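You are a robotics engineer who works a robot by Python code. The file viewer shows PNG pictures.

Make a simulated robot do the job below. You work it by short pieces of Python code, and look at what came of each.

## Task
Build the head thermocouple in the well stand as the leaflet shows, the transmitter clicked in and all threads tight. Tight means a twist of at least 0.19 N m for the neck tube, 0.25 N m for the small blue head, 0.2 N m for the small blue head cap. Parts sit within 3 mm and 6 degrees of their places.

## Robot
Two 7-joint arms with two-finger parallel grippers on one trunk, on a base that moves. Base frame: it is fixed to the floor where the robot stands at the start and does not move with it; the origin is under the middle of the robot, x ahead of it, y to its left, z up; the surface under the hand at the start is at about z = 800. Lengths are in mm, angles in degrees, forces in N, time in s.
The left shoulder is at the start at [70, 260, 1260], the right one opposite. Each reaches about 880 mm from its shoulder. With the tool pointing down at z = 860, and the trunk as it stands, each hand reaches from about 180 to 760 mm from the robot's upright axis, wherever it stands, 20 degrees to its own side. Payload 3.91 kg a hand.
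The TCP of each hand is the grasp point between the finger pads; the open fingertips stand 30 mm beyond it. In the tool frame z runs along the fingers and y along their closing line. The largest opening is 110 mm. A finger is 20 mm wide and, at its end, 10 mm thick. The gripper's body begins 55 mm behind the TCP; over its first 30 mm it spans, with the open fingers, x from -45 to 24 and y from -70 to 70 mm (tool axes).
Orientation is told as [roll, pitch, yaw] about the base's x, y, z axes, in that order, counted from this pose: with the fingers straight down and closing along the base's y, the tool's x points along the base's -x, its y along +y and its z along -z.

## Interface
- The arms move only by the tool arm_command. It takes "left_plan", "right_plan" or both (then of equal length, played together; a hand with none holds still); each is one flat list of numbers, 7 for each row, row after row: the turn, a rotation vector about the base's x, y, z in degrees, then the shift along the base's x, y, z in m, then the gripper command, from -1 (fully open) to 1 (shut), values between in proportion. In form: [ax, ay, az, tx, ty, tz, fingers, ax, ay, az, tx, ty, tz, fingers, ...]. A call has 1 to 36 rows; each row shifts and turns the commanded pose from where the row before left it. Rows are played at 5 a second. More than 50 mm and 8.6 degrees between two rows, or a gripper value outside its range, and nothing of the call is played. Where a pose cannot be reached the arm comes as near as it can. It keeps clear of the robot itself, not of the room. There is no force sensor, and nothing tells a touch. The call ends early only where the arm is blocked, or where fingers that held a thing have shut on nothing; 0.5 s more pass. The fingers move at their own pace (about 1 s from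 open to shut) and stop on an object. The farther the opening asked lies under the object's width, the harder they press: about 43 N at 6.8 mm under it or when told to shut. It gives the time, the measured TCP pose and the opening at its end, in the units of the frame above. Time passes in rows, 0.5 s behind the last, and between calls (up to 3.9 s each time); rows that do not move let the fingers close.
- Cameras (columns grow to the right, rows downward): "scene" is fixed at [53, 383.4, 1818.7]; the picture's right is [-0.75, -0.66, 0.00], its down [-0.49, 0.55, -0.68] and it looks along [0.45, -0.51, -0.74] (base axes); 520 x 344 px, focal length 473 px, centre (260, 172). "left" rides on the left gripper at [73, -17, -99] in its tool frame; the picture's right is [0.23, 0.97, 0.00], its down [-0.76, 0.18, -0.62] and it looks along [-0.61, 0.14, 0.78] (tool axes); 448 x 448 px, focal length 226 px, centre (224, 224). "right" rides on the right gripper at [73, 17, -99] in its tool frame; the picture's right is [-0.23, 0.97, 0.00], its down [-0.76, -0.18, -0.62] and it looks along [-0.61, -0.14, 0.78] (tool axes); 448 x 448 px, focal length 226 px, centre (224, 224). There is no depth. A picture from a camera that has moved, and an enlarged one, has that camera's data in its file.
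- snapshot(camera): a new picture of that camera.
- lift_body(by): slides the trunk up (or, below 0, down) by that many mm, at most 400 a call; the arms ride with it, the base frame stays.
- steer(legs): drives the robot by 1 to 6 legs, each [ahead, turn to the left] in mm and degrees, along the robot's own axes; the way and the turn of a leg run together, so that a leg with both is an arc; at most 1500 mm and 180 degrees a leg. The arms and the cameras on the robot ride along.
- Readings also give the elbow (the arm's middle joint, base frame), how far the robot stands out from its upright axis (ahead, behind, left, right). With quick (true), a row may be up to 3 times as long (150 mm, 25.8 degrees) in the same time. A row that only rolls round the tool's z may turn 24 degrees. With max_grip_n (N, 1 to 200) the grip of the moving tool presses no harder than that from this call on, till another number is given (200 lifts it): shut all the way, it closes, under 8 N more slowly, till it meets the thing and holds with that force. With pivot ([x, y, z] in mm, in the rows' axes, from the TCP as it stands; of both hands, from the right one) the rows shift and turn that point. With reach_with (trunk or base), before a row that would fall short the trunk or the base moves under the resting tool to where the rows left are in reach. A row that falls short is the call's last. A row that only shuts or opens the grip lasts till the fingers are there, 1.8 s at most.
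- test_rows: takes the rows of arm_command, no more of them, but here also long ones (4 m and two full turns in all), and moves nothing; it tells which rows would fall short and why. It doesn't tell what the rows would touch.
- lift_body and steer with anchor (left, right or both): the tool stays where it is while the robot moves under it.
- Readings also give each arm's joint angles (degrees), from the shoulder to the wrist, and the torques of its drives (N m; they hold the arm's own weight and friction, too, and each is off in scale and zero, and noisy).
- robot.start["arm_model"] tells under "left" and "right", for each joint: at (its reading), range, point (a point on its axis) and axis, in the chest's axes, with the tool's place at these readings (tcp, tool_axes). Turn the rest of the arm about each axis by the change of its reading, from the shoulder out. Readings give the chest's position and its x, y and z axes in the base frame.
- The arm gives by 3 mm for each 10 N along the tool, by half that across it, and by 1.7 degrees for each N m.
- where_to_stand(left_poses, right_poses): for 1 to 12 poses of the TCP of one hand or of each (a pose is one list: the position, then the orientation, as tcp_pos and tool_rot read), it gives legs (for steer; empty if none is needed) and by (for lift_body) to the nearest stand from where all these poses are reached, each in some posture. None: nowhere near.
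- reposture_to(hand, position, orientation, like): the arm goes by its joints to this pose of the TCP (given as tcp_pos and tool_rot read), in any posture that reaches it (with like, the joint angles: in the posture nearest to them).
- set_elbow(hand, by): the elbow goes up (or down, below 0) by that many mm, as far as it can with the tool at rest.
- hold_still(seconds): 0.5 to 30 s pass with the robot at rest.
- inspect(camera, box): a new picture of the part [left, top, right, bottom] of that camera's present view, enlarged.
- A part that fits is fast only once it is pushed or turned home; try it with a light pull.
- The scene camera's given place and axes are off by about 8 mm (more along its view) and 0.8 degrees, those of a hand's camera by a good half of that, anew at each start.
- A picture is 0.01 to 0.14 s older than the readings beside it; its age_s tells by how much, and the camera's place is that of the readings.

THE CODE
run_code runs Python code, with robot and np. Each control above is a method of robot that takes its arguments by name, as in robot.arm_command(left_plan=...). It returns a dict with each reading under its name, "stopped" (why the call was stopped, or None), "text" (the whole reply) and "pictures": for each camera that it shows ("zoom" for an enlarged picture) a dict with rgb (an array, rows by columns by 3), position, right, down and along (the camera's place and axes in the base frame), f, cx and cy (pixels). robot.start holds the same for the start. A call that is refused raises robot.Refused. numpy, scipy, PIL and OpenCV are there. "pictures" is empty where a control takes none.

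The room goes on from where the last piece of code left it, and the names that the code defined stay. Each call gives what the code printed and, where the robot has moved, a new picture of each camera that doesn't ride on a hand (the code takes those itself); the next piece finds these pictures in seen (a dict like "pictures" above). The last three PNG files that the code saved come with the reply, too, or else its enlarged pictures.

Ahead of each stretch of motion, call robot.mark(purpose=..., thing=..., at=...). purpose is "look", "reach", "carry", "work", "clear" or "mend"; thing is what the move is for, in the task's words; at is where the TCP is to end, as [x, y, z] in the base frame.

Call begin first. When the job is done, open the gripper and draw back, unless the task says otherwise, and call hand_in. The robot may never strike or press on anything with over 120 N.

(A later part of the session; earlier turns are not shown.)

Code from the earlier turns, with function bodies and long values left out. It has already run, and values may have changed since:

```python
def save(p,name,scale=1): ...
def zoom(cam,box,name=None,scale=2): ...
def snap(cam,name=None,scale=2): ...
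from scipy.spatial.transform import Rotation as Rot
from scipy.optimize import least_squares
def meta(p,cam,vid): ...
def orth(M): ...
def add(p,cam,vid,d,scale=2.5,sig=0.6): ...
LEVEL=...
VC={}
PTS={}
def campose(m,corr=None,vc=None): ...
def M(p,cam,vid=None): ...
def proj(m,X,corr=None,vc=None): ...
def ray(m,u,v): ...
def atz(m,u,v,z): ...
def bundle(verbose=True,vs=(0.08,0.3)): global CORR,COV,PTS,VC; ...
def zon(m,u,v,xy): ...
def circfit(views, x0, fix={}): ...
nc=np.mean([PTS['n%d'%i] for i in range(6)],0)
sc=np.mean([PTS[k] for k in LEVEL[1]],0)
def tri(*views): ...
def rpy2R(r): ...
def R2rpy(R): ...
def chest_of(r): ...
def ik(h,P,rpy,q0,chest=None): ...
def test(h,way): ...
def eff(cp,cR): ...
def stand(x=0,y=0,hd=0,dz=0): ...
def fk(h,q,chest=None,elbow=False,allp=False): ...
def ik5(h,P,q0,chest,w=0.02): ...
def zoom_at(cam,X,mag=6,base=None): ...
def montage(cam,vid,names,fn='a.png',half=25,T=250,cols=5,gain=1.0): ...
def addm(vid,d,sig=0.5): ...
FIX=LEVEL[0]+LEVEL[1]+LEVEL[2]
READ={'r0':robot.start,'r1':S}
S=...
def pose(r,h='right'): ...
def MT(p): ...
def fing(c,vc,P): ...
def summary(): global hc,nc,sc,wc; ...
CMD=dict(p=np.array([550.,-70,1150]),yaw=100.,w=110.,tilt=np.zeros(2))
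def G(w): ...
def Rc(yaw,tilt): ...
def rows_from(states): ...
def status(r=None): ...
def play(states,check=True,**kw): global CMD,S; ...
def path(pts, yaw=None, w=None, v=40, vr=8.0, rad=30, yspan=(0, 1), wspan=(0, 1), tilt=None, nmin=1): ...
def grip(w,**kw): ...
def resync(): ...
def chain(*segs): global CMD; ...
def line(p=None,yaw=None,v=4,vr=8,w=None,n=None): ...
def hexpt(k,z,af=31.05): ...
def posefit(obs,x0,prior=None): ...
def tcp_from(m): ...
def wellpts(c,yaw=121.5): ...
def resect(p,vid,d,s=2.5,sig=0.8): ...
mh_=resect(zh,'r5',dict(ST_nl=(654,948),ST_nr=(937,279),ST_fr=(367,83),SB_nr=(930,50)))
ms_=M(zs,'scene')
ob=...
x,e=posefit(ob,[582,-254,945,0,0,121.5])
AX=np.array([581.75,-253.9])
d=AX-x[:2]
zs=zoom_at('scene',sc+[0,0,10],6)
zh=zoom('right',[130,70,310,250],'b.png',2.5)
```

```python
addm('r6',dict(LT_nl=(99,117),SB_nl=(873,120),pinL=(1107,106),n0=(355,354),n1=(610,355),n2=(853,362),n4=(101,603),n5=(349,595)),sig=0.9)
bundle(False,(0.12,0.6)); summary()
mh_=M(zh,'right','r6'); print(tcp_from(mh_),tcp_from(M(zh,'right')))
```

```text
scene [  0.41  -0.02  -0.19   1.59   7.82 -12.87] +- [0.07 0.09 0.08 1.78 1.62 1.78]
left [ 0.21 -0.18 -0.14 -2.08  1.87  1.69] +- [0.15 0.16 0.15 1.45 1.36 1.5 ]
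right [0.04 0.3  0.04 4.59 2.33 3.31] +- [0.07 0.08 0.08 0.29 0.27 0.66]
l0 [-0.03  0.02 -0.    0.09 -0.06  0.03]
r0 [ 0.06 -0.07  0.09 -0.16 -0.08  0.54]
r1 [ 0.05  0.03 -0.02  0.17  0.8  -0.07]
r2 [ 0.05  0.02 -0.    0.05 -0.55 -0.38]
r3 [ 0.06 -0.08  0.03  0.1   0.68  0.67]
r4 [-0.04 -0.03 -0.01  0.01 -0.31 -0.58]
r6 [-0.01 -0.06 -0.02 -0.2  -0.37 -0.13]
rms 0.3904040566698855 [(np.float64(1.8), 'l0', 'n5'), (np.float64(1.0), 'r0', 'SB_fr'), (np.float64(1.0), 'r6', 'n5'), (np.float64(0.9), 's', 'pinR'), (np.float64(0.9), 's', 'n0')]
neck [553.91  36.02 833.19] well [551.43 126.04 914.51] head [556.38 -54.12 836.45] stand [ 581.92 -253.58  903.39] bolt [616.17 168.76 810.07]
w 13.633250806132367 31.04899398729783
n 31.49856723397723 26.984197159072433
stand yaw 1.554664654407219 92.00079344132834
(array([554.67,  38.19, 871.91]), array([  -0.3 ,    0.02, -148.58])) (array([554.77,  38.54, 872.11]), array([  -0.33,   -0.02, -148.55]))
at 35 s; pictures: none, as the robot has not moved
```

```python
CMD['p']=tcp_from(mh_)[0].copy()
play(path([[nc[0],nc[1],852.5]],v=10,w=38))
grip(0)
zh=zoom('right',[130,100,310,280],'b.png',2.5); print(tcp_from(M(zh,'right')))
```

```text
t 35.5 cmd [553.91  36.02 852.5 ] 211.4 | err [ 0.39 -1.02 -0.2 ] [0.48 0.18 0.  ] w 38.1 | q [  92.   -3. -126.   79.  -54.    7.  -30.] tq [27.84, -0.95, 8.65, -1.02, 0.09, -0.08, 0.2] 
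t 36.3 cmd [553.91  36.02 852.5 ] 211.4 | err [-1.11 -1.42  1.2 ] [ 0.26  0.16 -0.1 ] w 26.7 | q [  92.   -3. -126.   79.  -54.    7.  -30.] tq [28.11, -0.22, 9.21, -1.7, 0.17, 0.02, 0.13] 
(array([553.  ,  34.59, 852.48]), array([  -0.13,   -0.05, -148.86]))
at 36 s; pictures: scene, b.png
```

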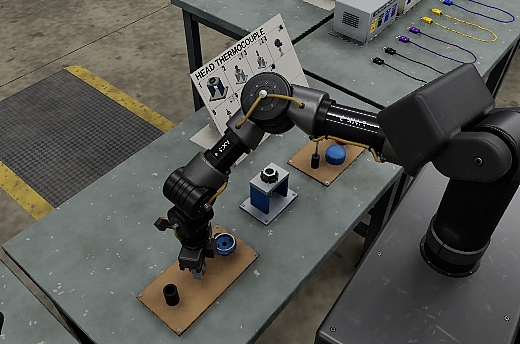

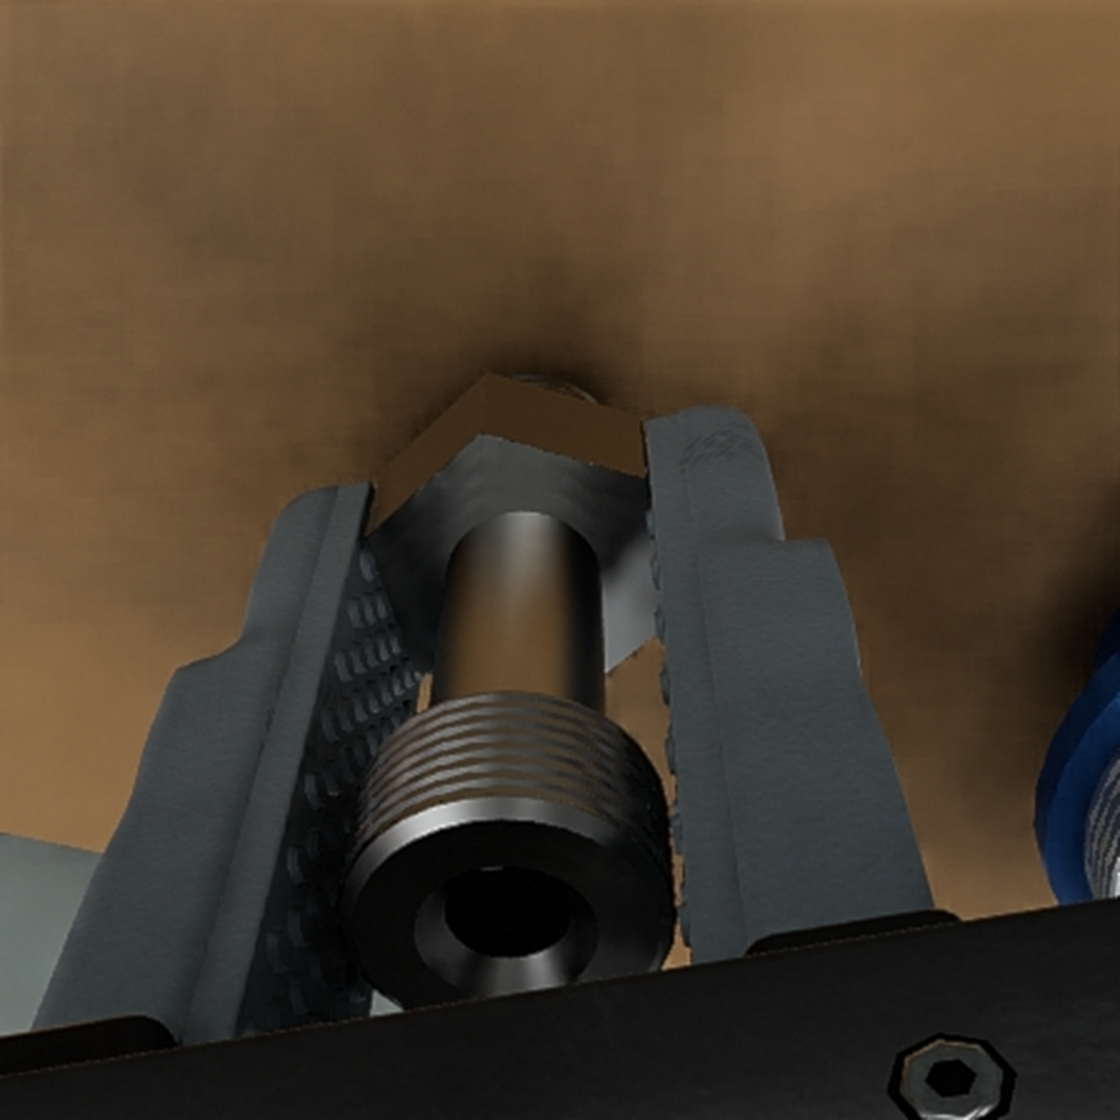

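```python
mt_=MT(zh)
for z in (18.5,19.3,20):
    print(z,[atz(mt_,u/2.5,v/2.5,z) for u,v in [(479,434),(646,478),(366,537)]])
print(circfit([(mt_,[(414,930),(598,925),(505,866)],2.5)],[0,0,-28,6],{2:-28}))
zh0=zh
AX=sc[:2]+[0,-0.1]
robot.mark(purpose='carry',thing='neck tube',at=[AX[0],AX[1],962])
play(path([[nc[0],nc[1],960],[AX[0],AX[1]+80,1005],[AX[0],AX[1],1000],[AX[0],AX[1],978]],yaw=320,rad=40,yspan=(.08,.9),v=30))
S=robot.hold_still(seconds=0.5); status()
zh=zoom('right',[100,50,340,290],'b.png',2.5); print(tcp_from(M(zh,'right')))
zs=zoom_at('scene',sc+[0,0,35],6); save(zs,'c.png',2.5)
```

```text
18.5 [array([17.06, -0.03, 18.5 ]), array([ 9.48, 13.66, 18.5 ]), array([  9.45, -13.16,  18.5 ])]
19.3 [array([16.71, -0.17, 19.3 ]), array([ 9.07, 13.61, 19.3 ]), array([  9.05, -13.4 ,  19.3 ])]
20 [array([16.41, -0.3 , 20.  ]), array([ 8.72, 13.57, 20.  ]), array([  8.7, -13.6,  20. ])]
(array([  0.37,   0.  , -28.  ,   6.52]), np.float64(7.87192533380221e-12))
t 40.4 cmd [ 581.92 -253.68  978.  ] 320.0 | err [-0.72 -1.22 -0.6 ] [-0.18  0.41 -0.1 ] w 26.5 | q [ 112.   38. -130.  104.  -61.    9. -160.] tq [26.58, -3.19, 10.24, -0.85, -0.09, -0.03, 0.21] 
t 40.9 cmd [ 581.92 -253.68  978.  ] 320.0 | err [-0.62 -2.02  0.3 ] [-0.15  0.13 -0.2 ] w 26.5 | q [ 112.   38. -130.  104.  -61.    9. -160.] tq [26.63, -3.47, 10.32, -1.82, 0.02, 0.13, 0.18] 
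(array([ 580.72, -255.26,  978.04]), array([ -0.34,   0.03, -40.06]))
at 41 s; pictures: scene, b.png, c.png
```

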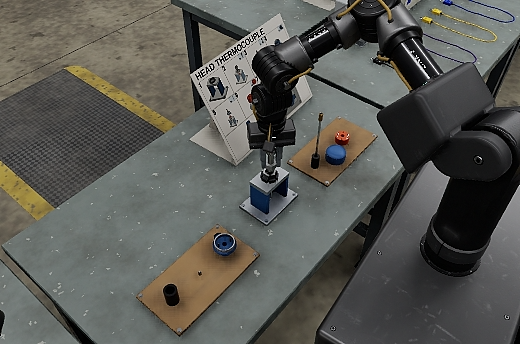

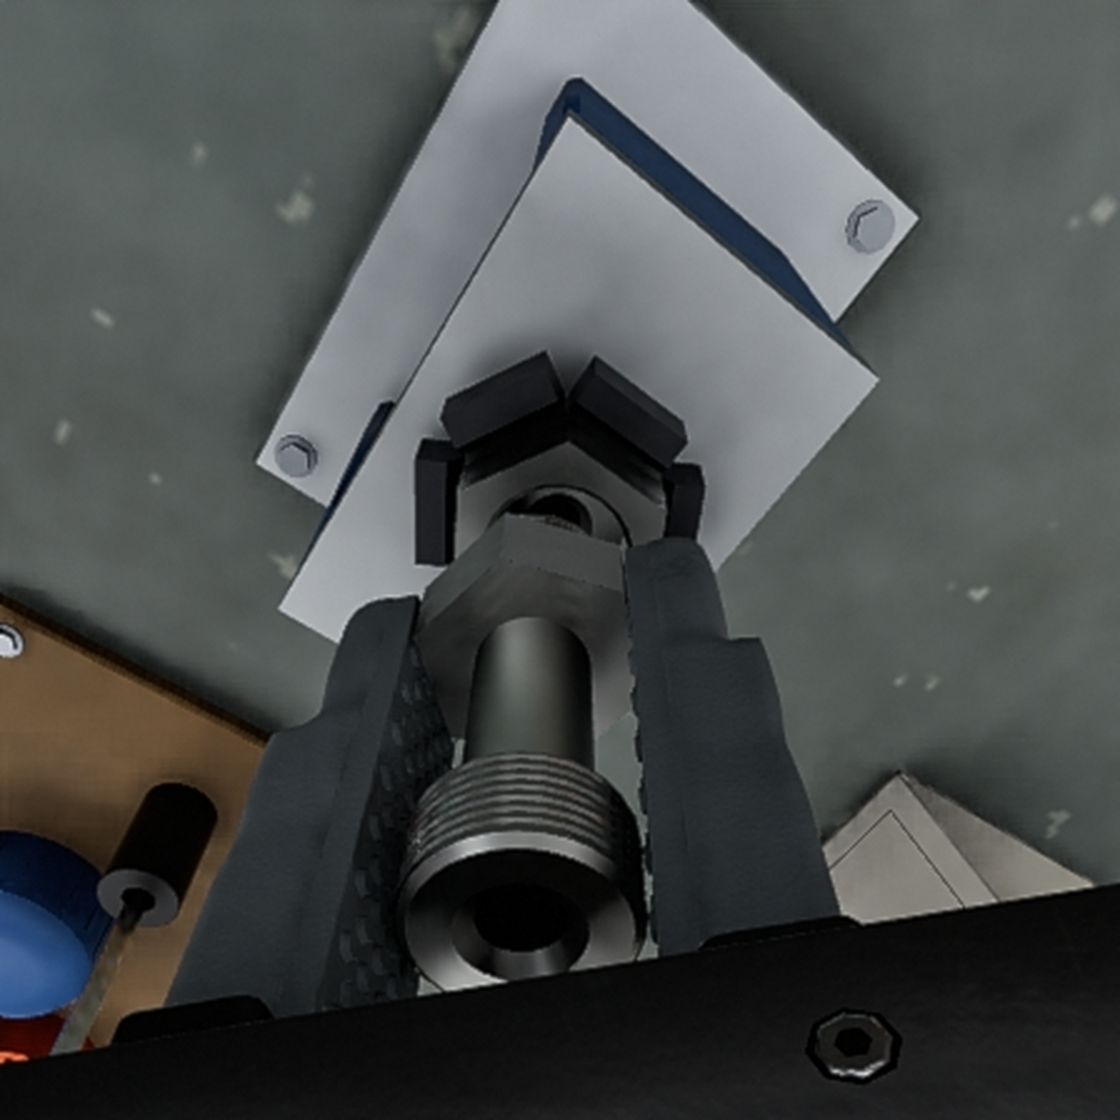

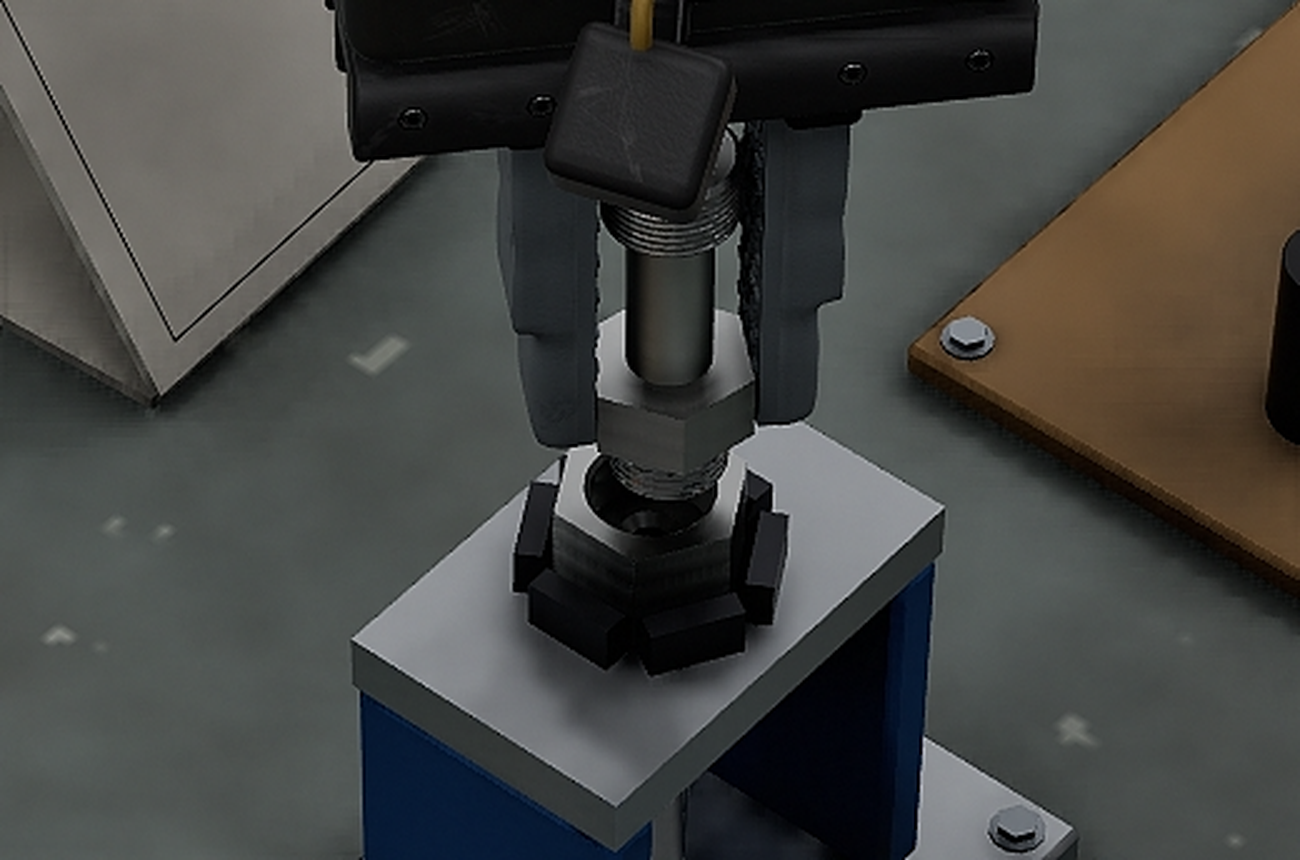

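```python
add(zh,'right','r7',dict(ST_nl=(569,116),ST_fl=(879,380),ST_nr=(279,607),SB_fl=(872,228),SB_nr=(294,458)),sig=0.5)
bundle(False,(0.12,0.6)); summary()
mh_=M(zh,'right','r7'); ms_=M(zs,'scene'); print(tcp_from(mh_))
H=lambda k,z:hexpt(k,z,27.0)
ob=[(mh_,H(3,0),496,560,2.5),(mh_,H(3,-13.4),503,514,2.5),(mh_,H(2,0),622,591,2.5),(mh_,H(2,-13.4),620,547,2.5),(ms_,H(3,0),687,418,2.5),(ms_,H(3,-13.4),685,473,2.5),(ms_,H(2,0),600,400,2.5),(ms_,H(2,-13.4),599,453,2.5),(ms_,H(4,0),754,378,2.5),(ms_,H(4,-13.4),752,431,2.5),(mh_,np.array([0,0,47.2]),521,933,2.5)]
xn,e=posefit(ob,[582,-254,958,0,0,320]); print('neck',xn,e)
ob=[(mh_,hexpt(0,0),568,442,2.5),(mh_,hexpt(5,0),663,506,2.5),(mh_,hexpt(1,0),461,488,2.5),(ms_,hexpt(0,0),634,560,2.5),(ms_,hexpt(5,0),553,511,2.5),(ms_,hexpt(1,0),732,535,2.5)]
xw,e=posefit(ob,[582,-254,925,0,0,121.5]); print('well',xw,e)
P,r=tcp_from(mh_); print('neck in tool',rpy2R(r).T@(xn[:3]-P))
```

```text
scene [  0.41  -0.02  -0.19   1.44   7.86 -12.83] +- [0.07 0.09 0.07 1.74 1.58 1.74]
left [ 0.22 -0.18 -0.14 -2.04  1.87  1.76] +- [0.15 0.16 0.15 1.44 1.35 1.48]
right [0.04 0.3  0.05 4.58 2.31 3.36] +- [0.06 0.07 0.08 0.26 0.26 0.59]
l0 [-0.03  0.02 -0.    0.09 -0.06  0.03]
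r0 [ 0.06 -0.06  0.08 -0.19 -0.06  0.53]
r1 [ 0.05  0.05 -0.03  0.15  0.83 -0.07]
r2 [ 0.05  0.02 -0.01  0.03 -0.55 -0.4 ]
r3 [ 0.06 -0.08  0.03  0.08  0.69  0.65]
r4 [-0.04 -0.02 -0.02  0.03 -0.33 -0.65]
r6 [ 0.   -0.06 -0.03 -0.23 -0.35 -0.15]
r7 [-0.01 -0.03  0.02  0.09 -0.05  0.1 ]
rms 0.38694819584228335 [(np.float64(1.8), 'l0', 'n5'), (np.float64(1.0), 'r0', 'SB_fr'), (np.float64(1.0), 'r6', 'n5'), (np.float64(0.9), 's', 'pinR'), (np.float64(0.9), 's', 'n0')]
neck [553.86  36.05 833.13] well [551.39 126.06 914.45] head [556.32 -54.09 836.39] stand [ 581.86 -253.56  903.32] bolt [616.12 168.78 810.01]
w 13.630144932479107 31.04925116041764
n 31.49329638062675 26.984172002380735
stand yaw 1.5589033665376633 91.99783737534325
(array([ 580.88, -255.31,  978.18]), array([ -0.33,  -0.  , -40.04]))
neck [ 580.32 -254.84  958.36    0.46    0.73  322.2 ] 1.3770933998106898
well [ 581.87 -252.83  924.94    4.47    2.41  121.84] 1.4806291991183116
neck in tool [ 0.74  0.12 19.82]
at 41 s; pictures: none, as the robot has not moved
```

```python
xw,e=posefit(ob,[582,-254,925,0,0,121.5],np.array([99,99,99,.05,.05,9])); print('well',xw,e)
AX=np.array([581.9,-253.45]); CMD['p']=np.array([580.9,-255.3,978.1])
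OFF=np.array([0.85,0.1])
def onaxis(yaw,z): return np.array([*(AX-(rpy2R([0,0,yaw])@[OFF[0],OFF[1],0])[:2]),z])
def camerr():
    P,r=tcp_from(M(snap('right'),'right')); print('   cam err',P-CMD['p'],round((r[2]-CMD['yaw']+180)%360-180,2))
play(chain(lambda:line(onaxis(320,975),n=2),lambda:line(onaxis(320,966),v=2.5))); camerr()
zs=zoom_at('scene',sc+[0,0,35],6); save(zs,'c.png',2)
```

```text
well [ 581.89 -252.92  925.92    0.      0.    121.65] 1.4551970706031625
t 42.9 cmd [ 582.49 -254.07  966.  ] 320.0 | err [ 0.01 -0.53 -0.2 ] [-0.15  0.13 -0.2 ] w 26.5 | q [ 110.   38. -130.  103.  -60.    8. -160.] tq [25.86, -3.31, 9.86, -1.38, -0.07, 0.2, 0.22] 
   cam err [-0.4  -1.26 -0.95] -0.14
at 43 s; pictures: scene, c.png
```

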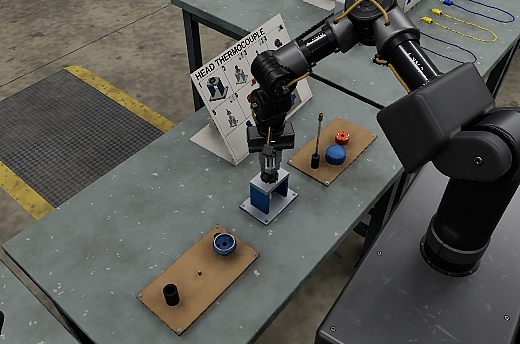

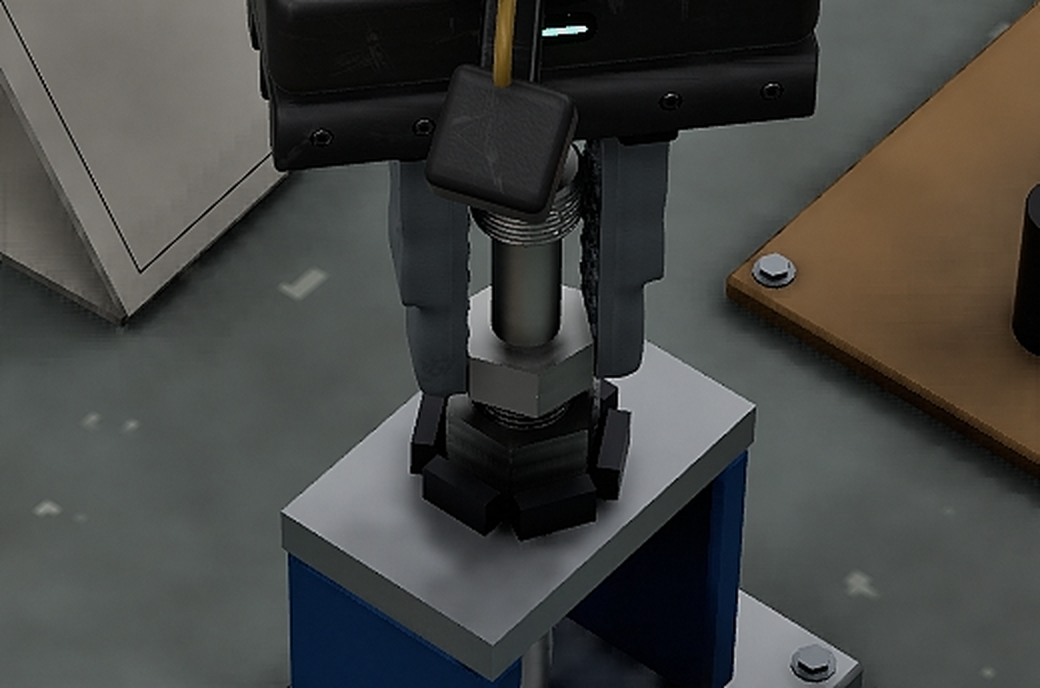

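```python
AX=np.array([581.9,-253.1])
play(line(onaxis(320,959.5),v=2.2)); camerr()
zs=zoom_at('scene',sc+[0,0,35],6); save(zs,'c.png',2.5)
zh=zoom('right',[100,50,340,290],'b.png',2.5)
```

```text
t 43.8 cmd [ 582.49 -253.72  959.5 ] 320.0 | err [-0.69 -1.28  4.  ] [-0.19 -0.23 -0.1 ] w 26.5 | q [ 110.   38. -130.  103.  -60.    8. -160.] tq [19.55, -3.82, 7.96, -0.35, 0.62, 0.83, 0.18] 
   cam err [-0.59 -0.48  4.1 ] -0.27
at 44 s; pictures: scene, c.png, b.png
```

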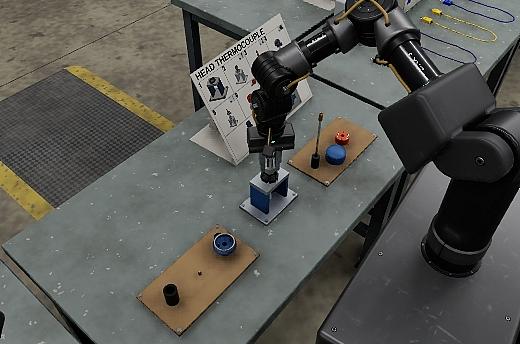

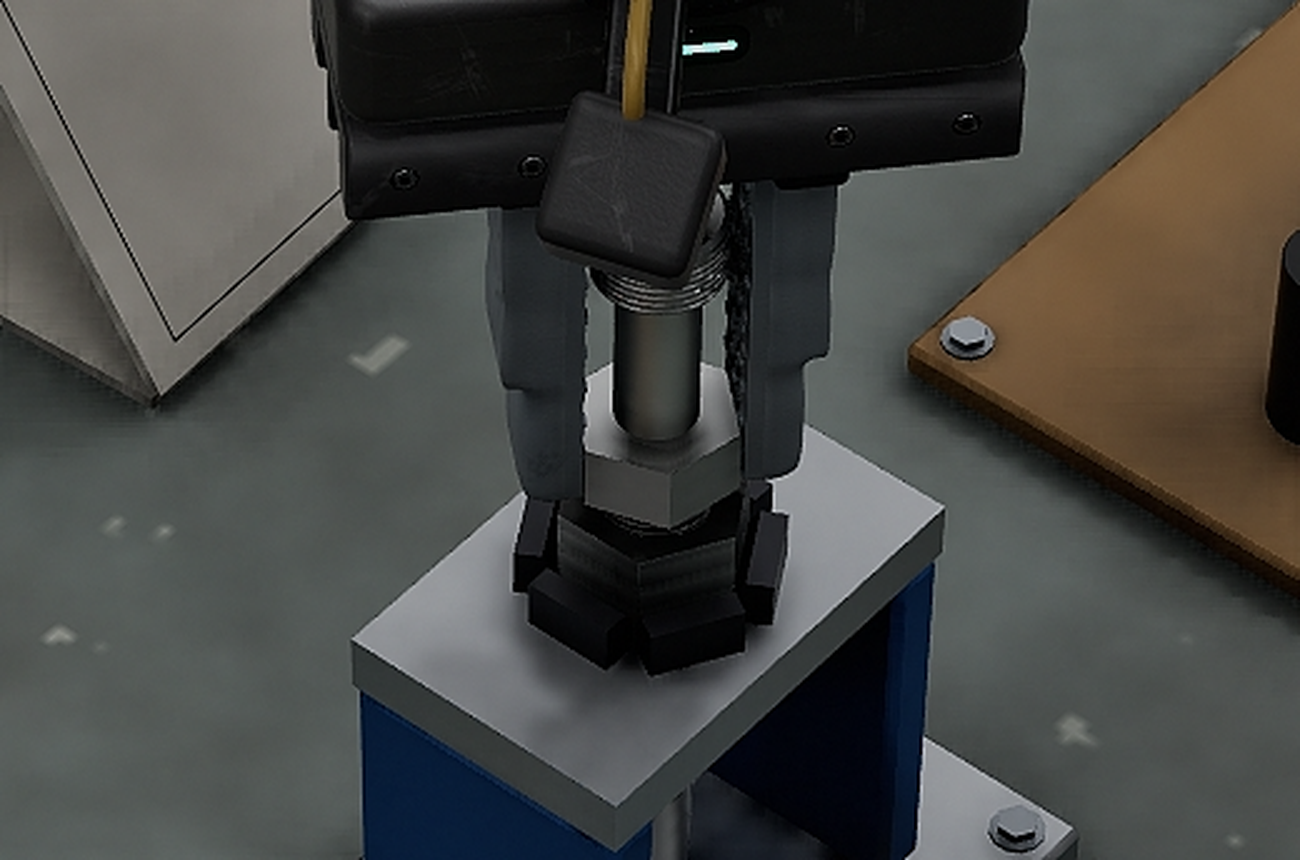

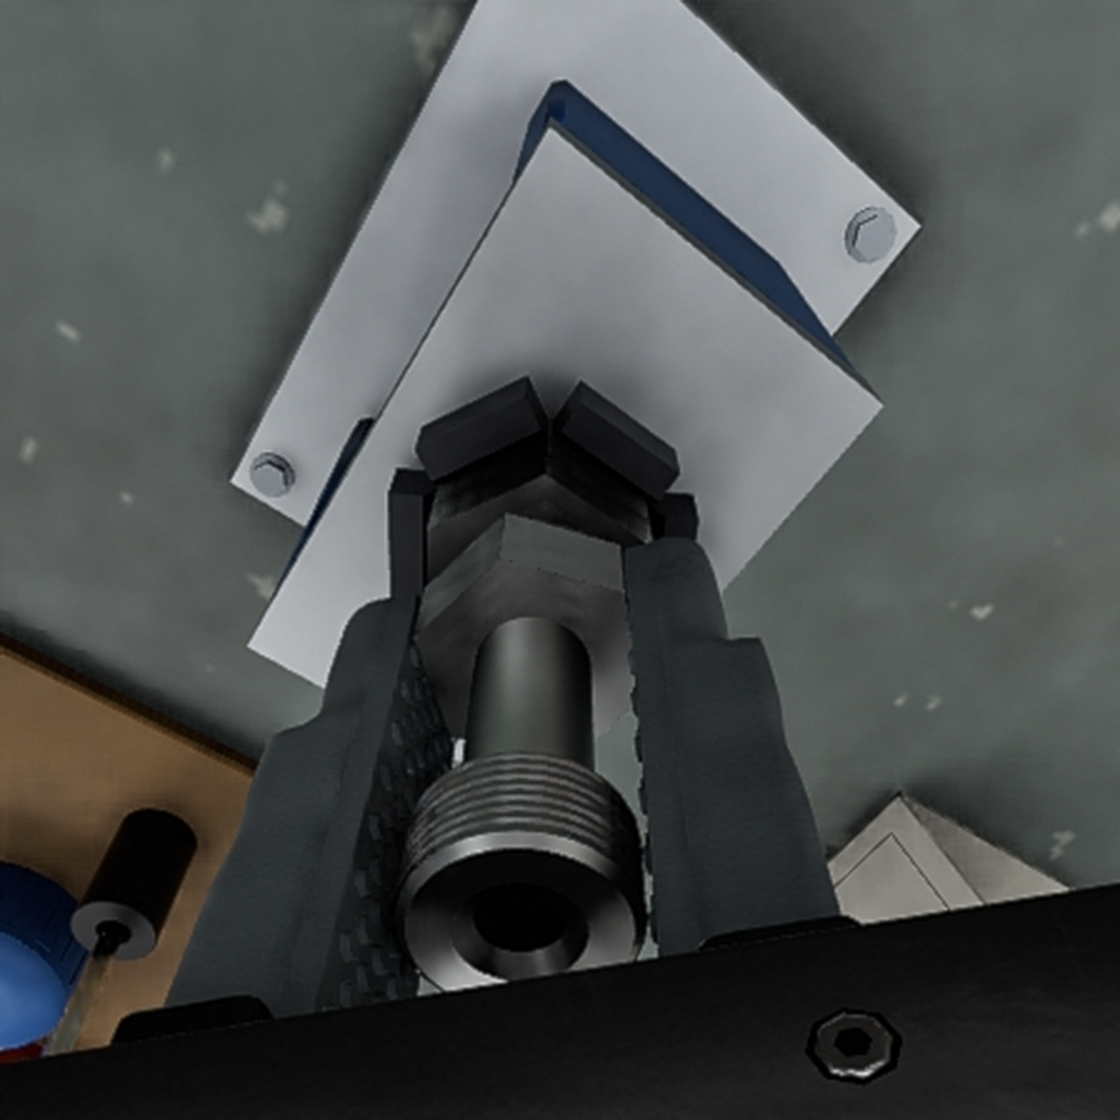

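```python
CMD['p']=CMD['p']+[-0.5,-0.6,0]
def screw(dyaw,z,vr=8):
    n=int(np.ceil(abs(dyaw)/vr-1e-6)); y0,z0=CMD['yaw'],CMD['p'][2]
    return [dict(CMD,yaw=y0+dyaw*k/n,p=onaxis(y0+dyaw*k/n,z0+(z-z0)*k/n)) for k in range(1,n+1)]
robot.mark(purpose='work',thing='neck tube',at=[AX[0],AX[1],959])
play(chain(lambda:screw(-8,961.3),lambda:screw(-112,960.7)),max_grip_n=22); camerr()
zs=zoom_at('scene',sc+[0,0,35],6); save(zs,'c.png',2)
zh=zoom('right',[100,50,340,290],'b.png',2)
```

```text
t 47.6 cmd [ 581.07 -253.3   960.7 ] 200.0 | err [-0.57 -0.4   2.1 ] [ 0.16 -0.15 -0.1 ] w 26.7 | q [ 101.   42. -114.  102.  -72.    3.  -44.] tq [22.45, -3.13, 10.23, -1.15, 1.0, -0.09, 0.27] 
   cam err [-0.07  0.63  2.83] -0.19
at 48 s; pictures: scene, c.png, b.png
```

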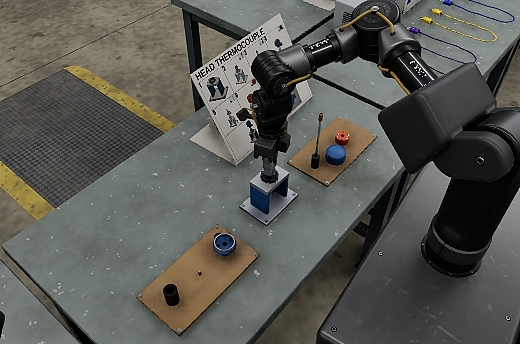

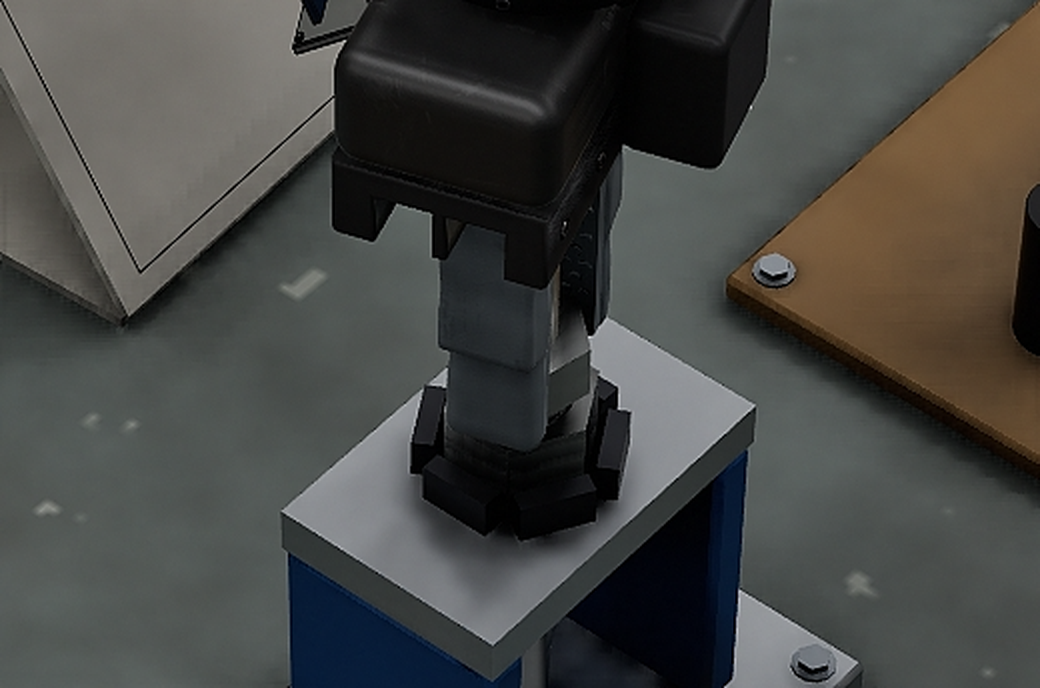

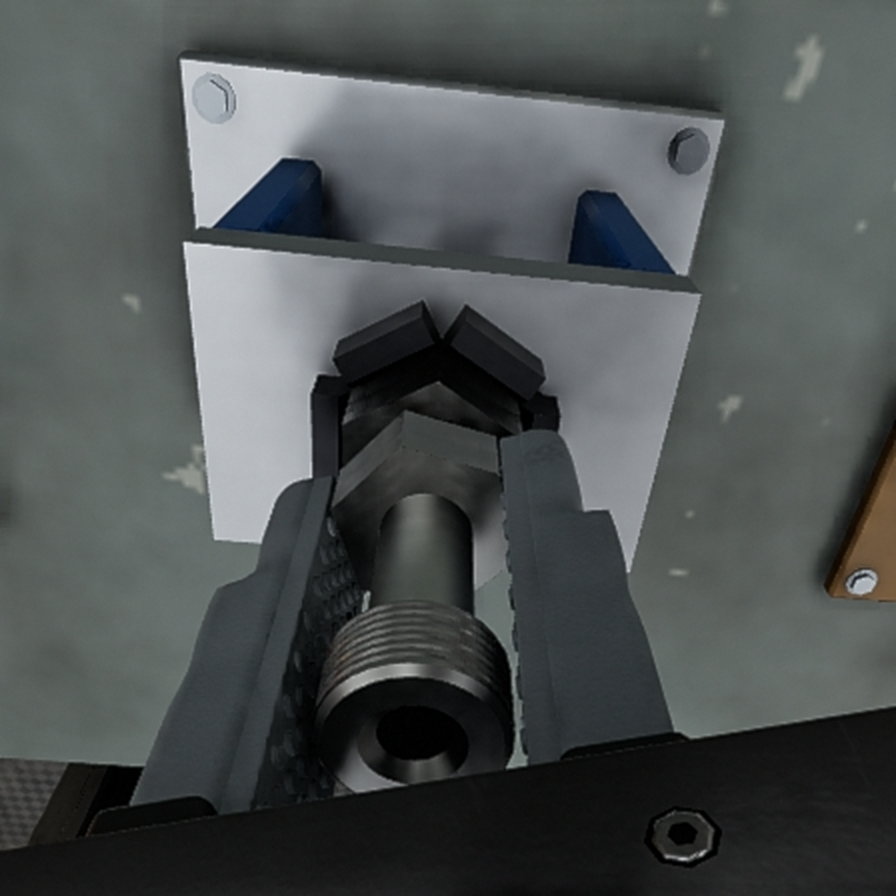

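```python
resect(zh,'t1',dict(ST_fl=(183,242),ST_fr=(701,295),ST_nl=(214,539),SB_fl=(211,99),SB_fr=(691,152),RT_fl=(863,585)),s=2,sig=0.4)
play(screw(-120,960.2)); camerr()
zh=zoom('right',[100,50,340,290],'a.png',2)
zha=zh
if S['right_joint torques'][6]<0.42:
    play(screw(-84,959.9)); camerr()
    zh=zoom('right',[100,50,340,290],'b.png',2)
zs=zoom_at('scene',sc+[0,0,35],6); save(zs,'c.png',2)
```

```text
resect [ -1.9   -6.52  14.91 -15.06  17.72  10.89] 261.04088000793246 tcp (array([ 582.62, -255.65,  967.5 ]), array([   4.62,    5.1 , -145.05]))
t 51.1 cmd [ 582.15 -252.28  960.2 ] 80.0 | err [-0.95  1.08  1.8 ] [-0.05 -0.3  -0.2 ] w 26.7 | q [ 101.   41. -114.  102.  -72.    3.   77.] tq [23.19, -2.68, 9.56, -0.52, 0.28, 0.25, 0.25] 
   cam err [-0.46 -0.97  3.15] -0.27
t 53.7 cmd [ 582.74 -253.26  959.9 ] -4.0 | err [-0.54  1.46  2.1 ] [-0.31 -0.08 -0.1 ] w 26.7 | q [ 100.   42. -112.  101.  -73.    4.  160.] tq [23.25, -1.62, 9.74, -0.7, 0.4, 0.34, 0.25] 
   cam err [0.   0.27 2.71] -0.34
at 54 s; pictures: scene, a.png, b.png, c.png
```

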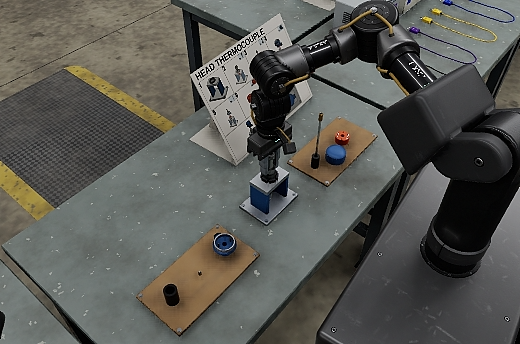

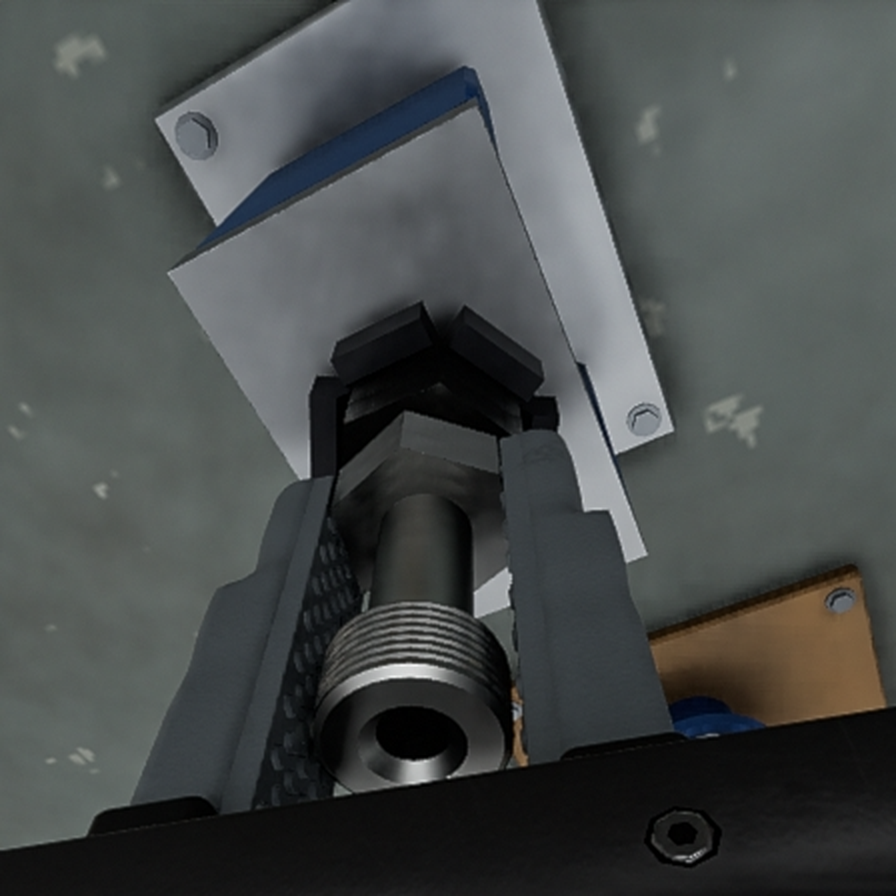

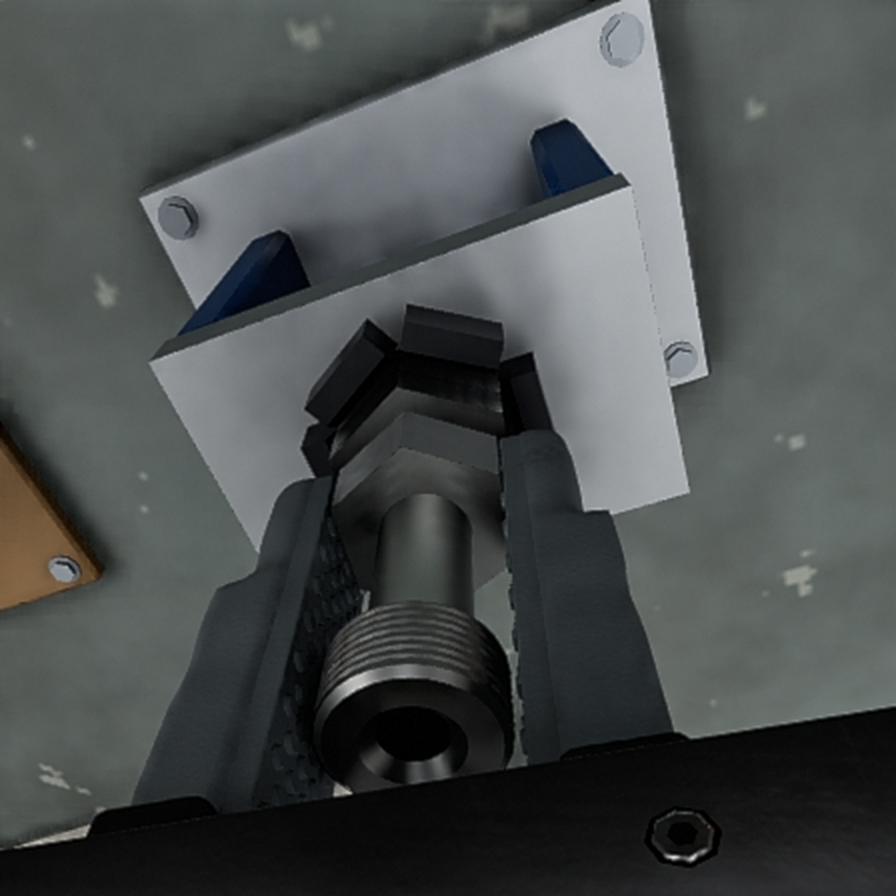

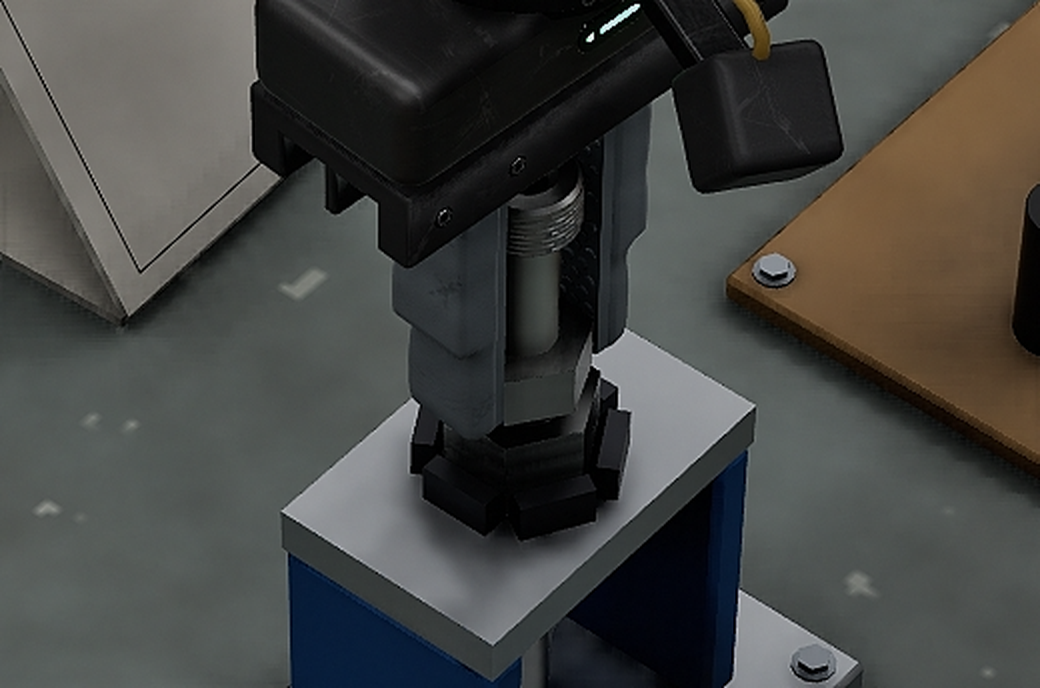

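```python
resect(zha,'t2',dict(ST_fr=(167,273),ST_nr=(477,103),ST_nl=(648,555),SB_fr=(193,137),SB_nl=(645,422),LT_nr=(842,603)),s=2,sig=0.4)
resect(zh,'t3',dict(ST_nr=(149,362),ST_nl=(632,186),ST_fl=(690,492),SB_nr=(174,219),SB_nl=(624,41),SB_fl=(682,361),RT_fl=(62,571)),s=2,sig=0.4)
def zoomg(cam,X,name,mag=6,gamma=0.55,scale=2.5,crop=None):
    p=zoom_at(cam,X,mag); q=dict(p); q['rgb']=(255*(p['rgb']/255.)**gamma).astype(np.uint8); save(q,name,scale); return p
zs=zoomg('scene',sc+[0,0,35],'c.png',9)
```

```text
resect [ 0.1  -0.03  0.05  0.61  0.81 -0.56] 1.015993878995173 tcp (array([ 582.28, -252.24,  962.92]), array([-0.08,  0.02, 79.78]))
resect [-0.04 -0.12  0.15 -0.19 -0.85 -0.13] 2.369863311878433 tcp (array([ 582.82, -253.72,  962.64]), array([-0.06, -0.14, -4.19]))
at 54 s; pictures: c.png
```

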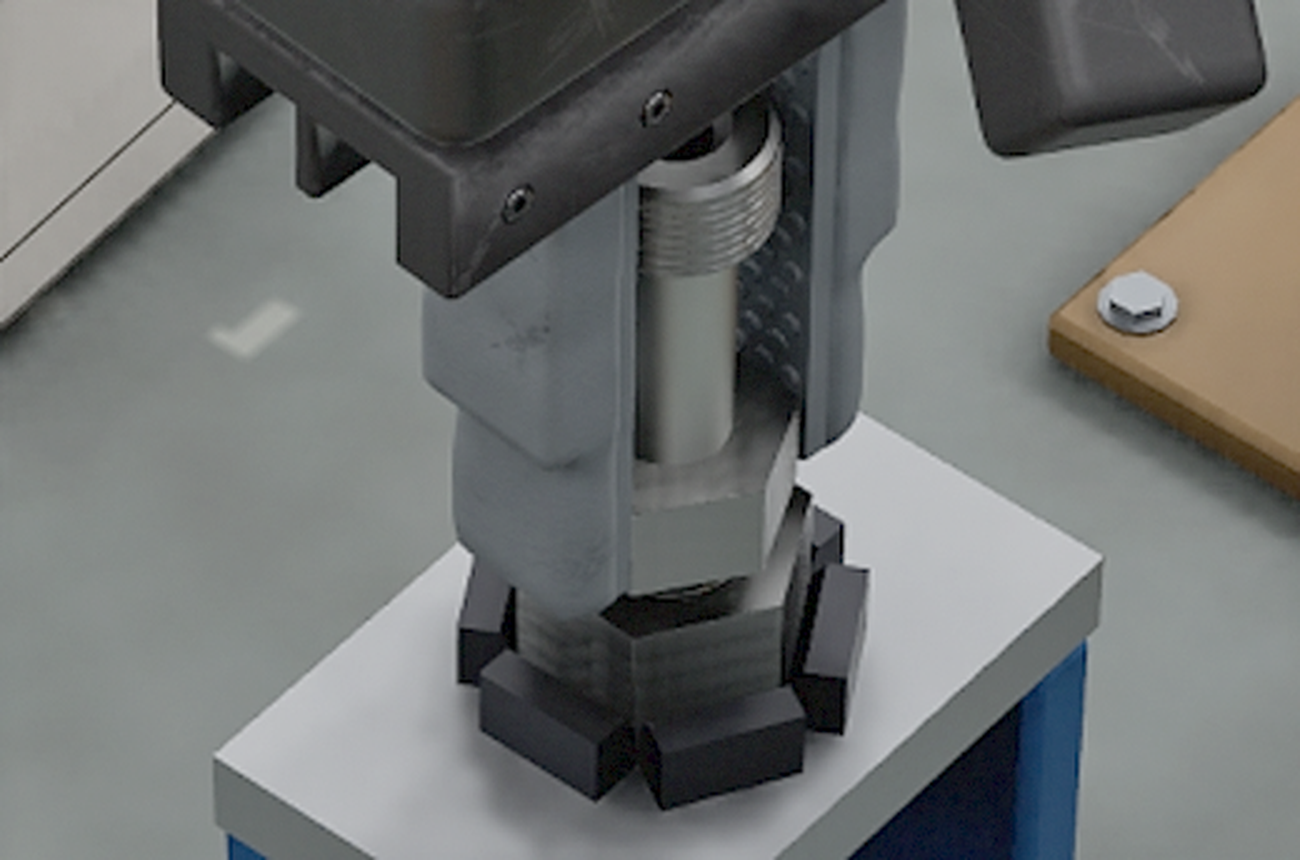

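```python
def roll(dyaw,vr=22):
    n=1
    while True:
        k=np.arange(n); wt=np.minimum(1,np.minimum(k+1,n-k)/2.)
        if wt.sum()*vr>=abs(dyaw): break
        n+=1
    return [dict(CMD,yaw=CMD['yaw']+dyaw*a) for a in np.cumsum(wt)/wt.sum()]
OFF=np.array([0.,0.])
robot.mark(purpose='work',thing='neck tube',at=[AX[0],AX[1],961])
play(line([*CMD['p'][:2],962.5],n=2,w=42)+[dict(CMD,p=onaxis(0,962.5),w=42)])
play(roll(300)); camerr()
grip(0)
zh=zoom('right',[100,50,340,290],'a.png',2)
def turn_until(total,step,pitch,thr=0.45,vr=8):
    done=0
    while done<total-1e-6:
        d=min(step,total-done); play(screw(-d,CMD['p'][2]-pitch*d/360,vr)); camerr(); done+=d
        if S['right_joint torques'][6]>thr: print('torque up'); break
turn_until(300,60,2.0,vr=8)
zh=zoom('right',[100,50,340,290],'b.png',2); zs=zoomg('scene',sc+[0,0,35],'c.png',9)
```

```text
t 54.5 cmd [ 581.9 -253.1  962.5] -4.0 | err [-0.1  0.4  1.7] [-0.11 -0.09 -0.2 ] w 41.7 | q [ 100.   42. -112.  102.  -73.    3.  160.] tq [25.39, -1.95, 11.17, -0.46, -0.06, -0.03, 0.13] 
t 57.9 cmd [ 581.9 -253.1  962.5] 296.0 | err [0.  0.8 0.2] [0.23 0.22 0.  ] w 41.7 | q [ 108.   38. -127.  103.  -62.    8. -137.] tq [24.6, -3.0, 10.78, -1.27, 0.14, -0.06, 0.21] 
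   cam err [-0.42  0.19  2.2 ] -0.05
t 59.4 cmd [ 581.9 -253.1  962.5] 296.0 | err [-0.3  1.  -0.2] [-0.04  0.31 -0.1 ] w 26.8 | q [ 108.   38. -127.  103.  -62.    8. -137.] tq [25.85, -2.56, 9.84, -1.5, 0.09, -0.42, 0.07] 
t 61.4 cmd [ 581.9  -253.1   962.17] 236.0 | err [0.4  0.1  2.33] [ 0.17 -0.11 -0.4 ] w 26.8 | q [ 103.   41. -118.  102.  -69.    5.  -79.] tq [24.04, -2.31, 10.48, -0.55, 0.29, 0.24, 0.23] 
   cam err [-0.17  0.73  0.97] -0.47
t 63.6 cmd [ 581.9  -253.1   961.83] 176.0 | err [-0.3   1.    1.47] [ 0.18 -0.31 -0.2 ] w 26.8 | q [ 101.   42. -114.  102.  -71.    3.  -19.] tq [25.16, -2.72, 12.27, -0.45, 0.33, 0.49, 0.18] 
   cam err [-0.78  0.67  1.11] -0.25
t 65.6 cmd [ 581.9 -253.1  961.5] 116.0 | err [-0.4  0.8  1.5] [-0.18 -0.09 -0.2 ] w 26.8 | q [ 101.   41. -114.  102.  -71.    4.   41.] tq [26.45, -2.73, 13.55, -0.98, 0.92, 0.57, 0.18] 
   cam err [ 0.56 -0.35  0.95] -0.35
t 67.7 cmd [ 581.9  -253.1   961.17] 56.0 | err [1.1  0.8  2.03] [-0.39  0.14 -0.1 ] w 26.8 | q [ 101.   41. -114.  102.  -72.    4.  100.] tq [27.97, -1.88, 14.35, -1.63, 0.8, -0.45, 0.21] 
   cam err [-1.22  0.01  1.21] -0.05
t 69.7 cmd [ 581.9  -253.1   960.83] -4.0 | err [-1.    0.7   1.37] [-0.3   0.02 -0.3 ] w 26.8 | q [  99.   42. -111.  102.  -74.    3.  160.] tq [28.05, -1.98, 14.17, -0.94, 0.44, -0.56, 0.19] 
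   cam err [-1.88 -1.02  0.55] -0.4
at 70 s; pictures: scene, a.png, b.png, c.png
```

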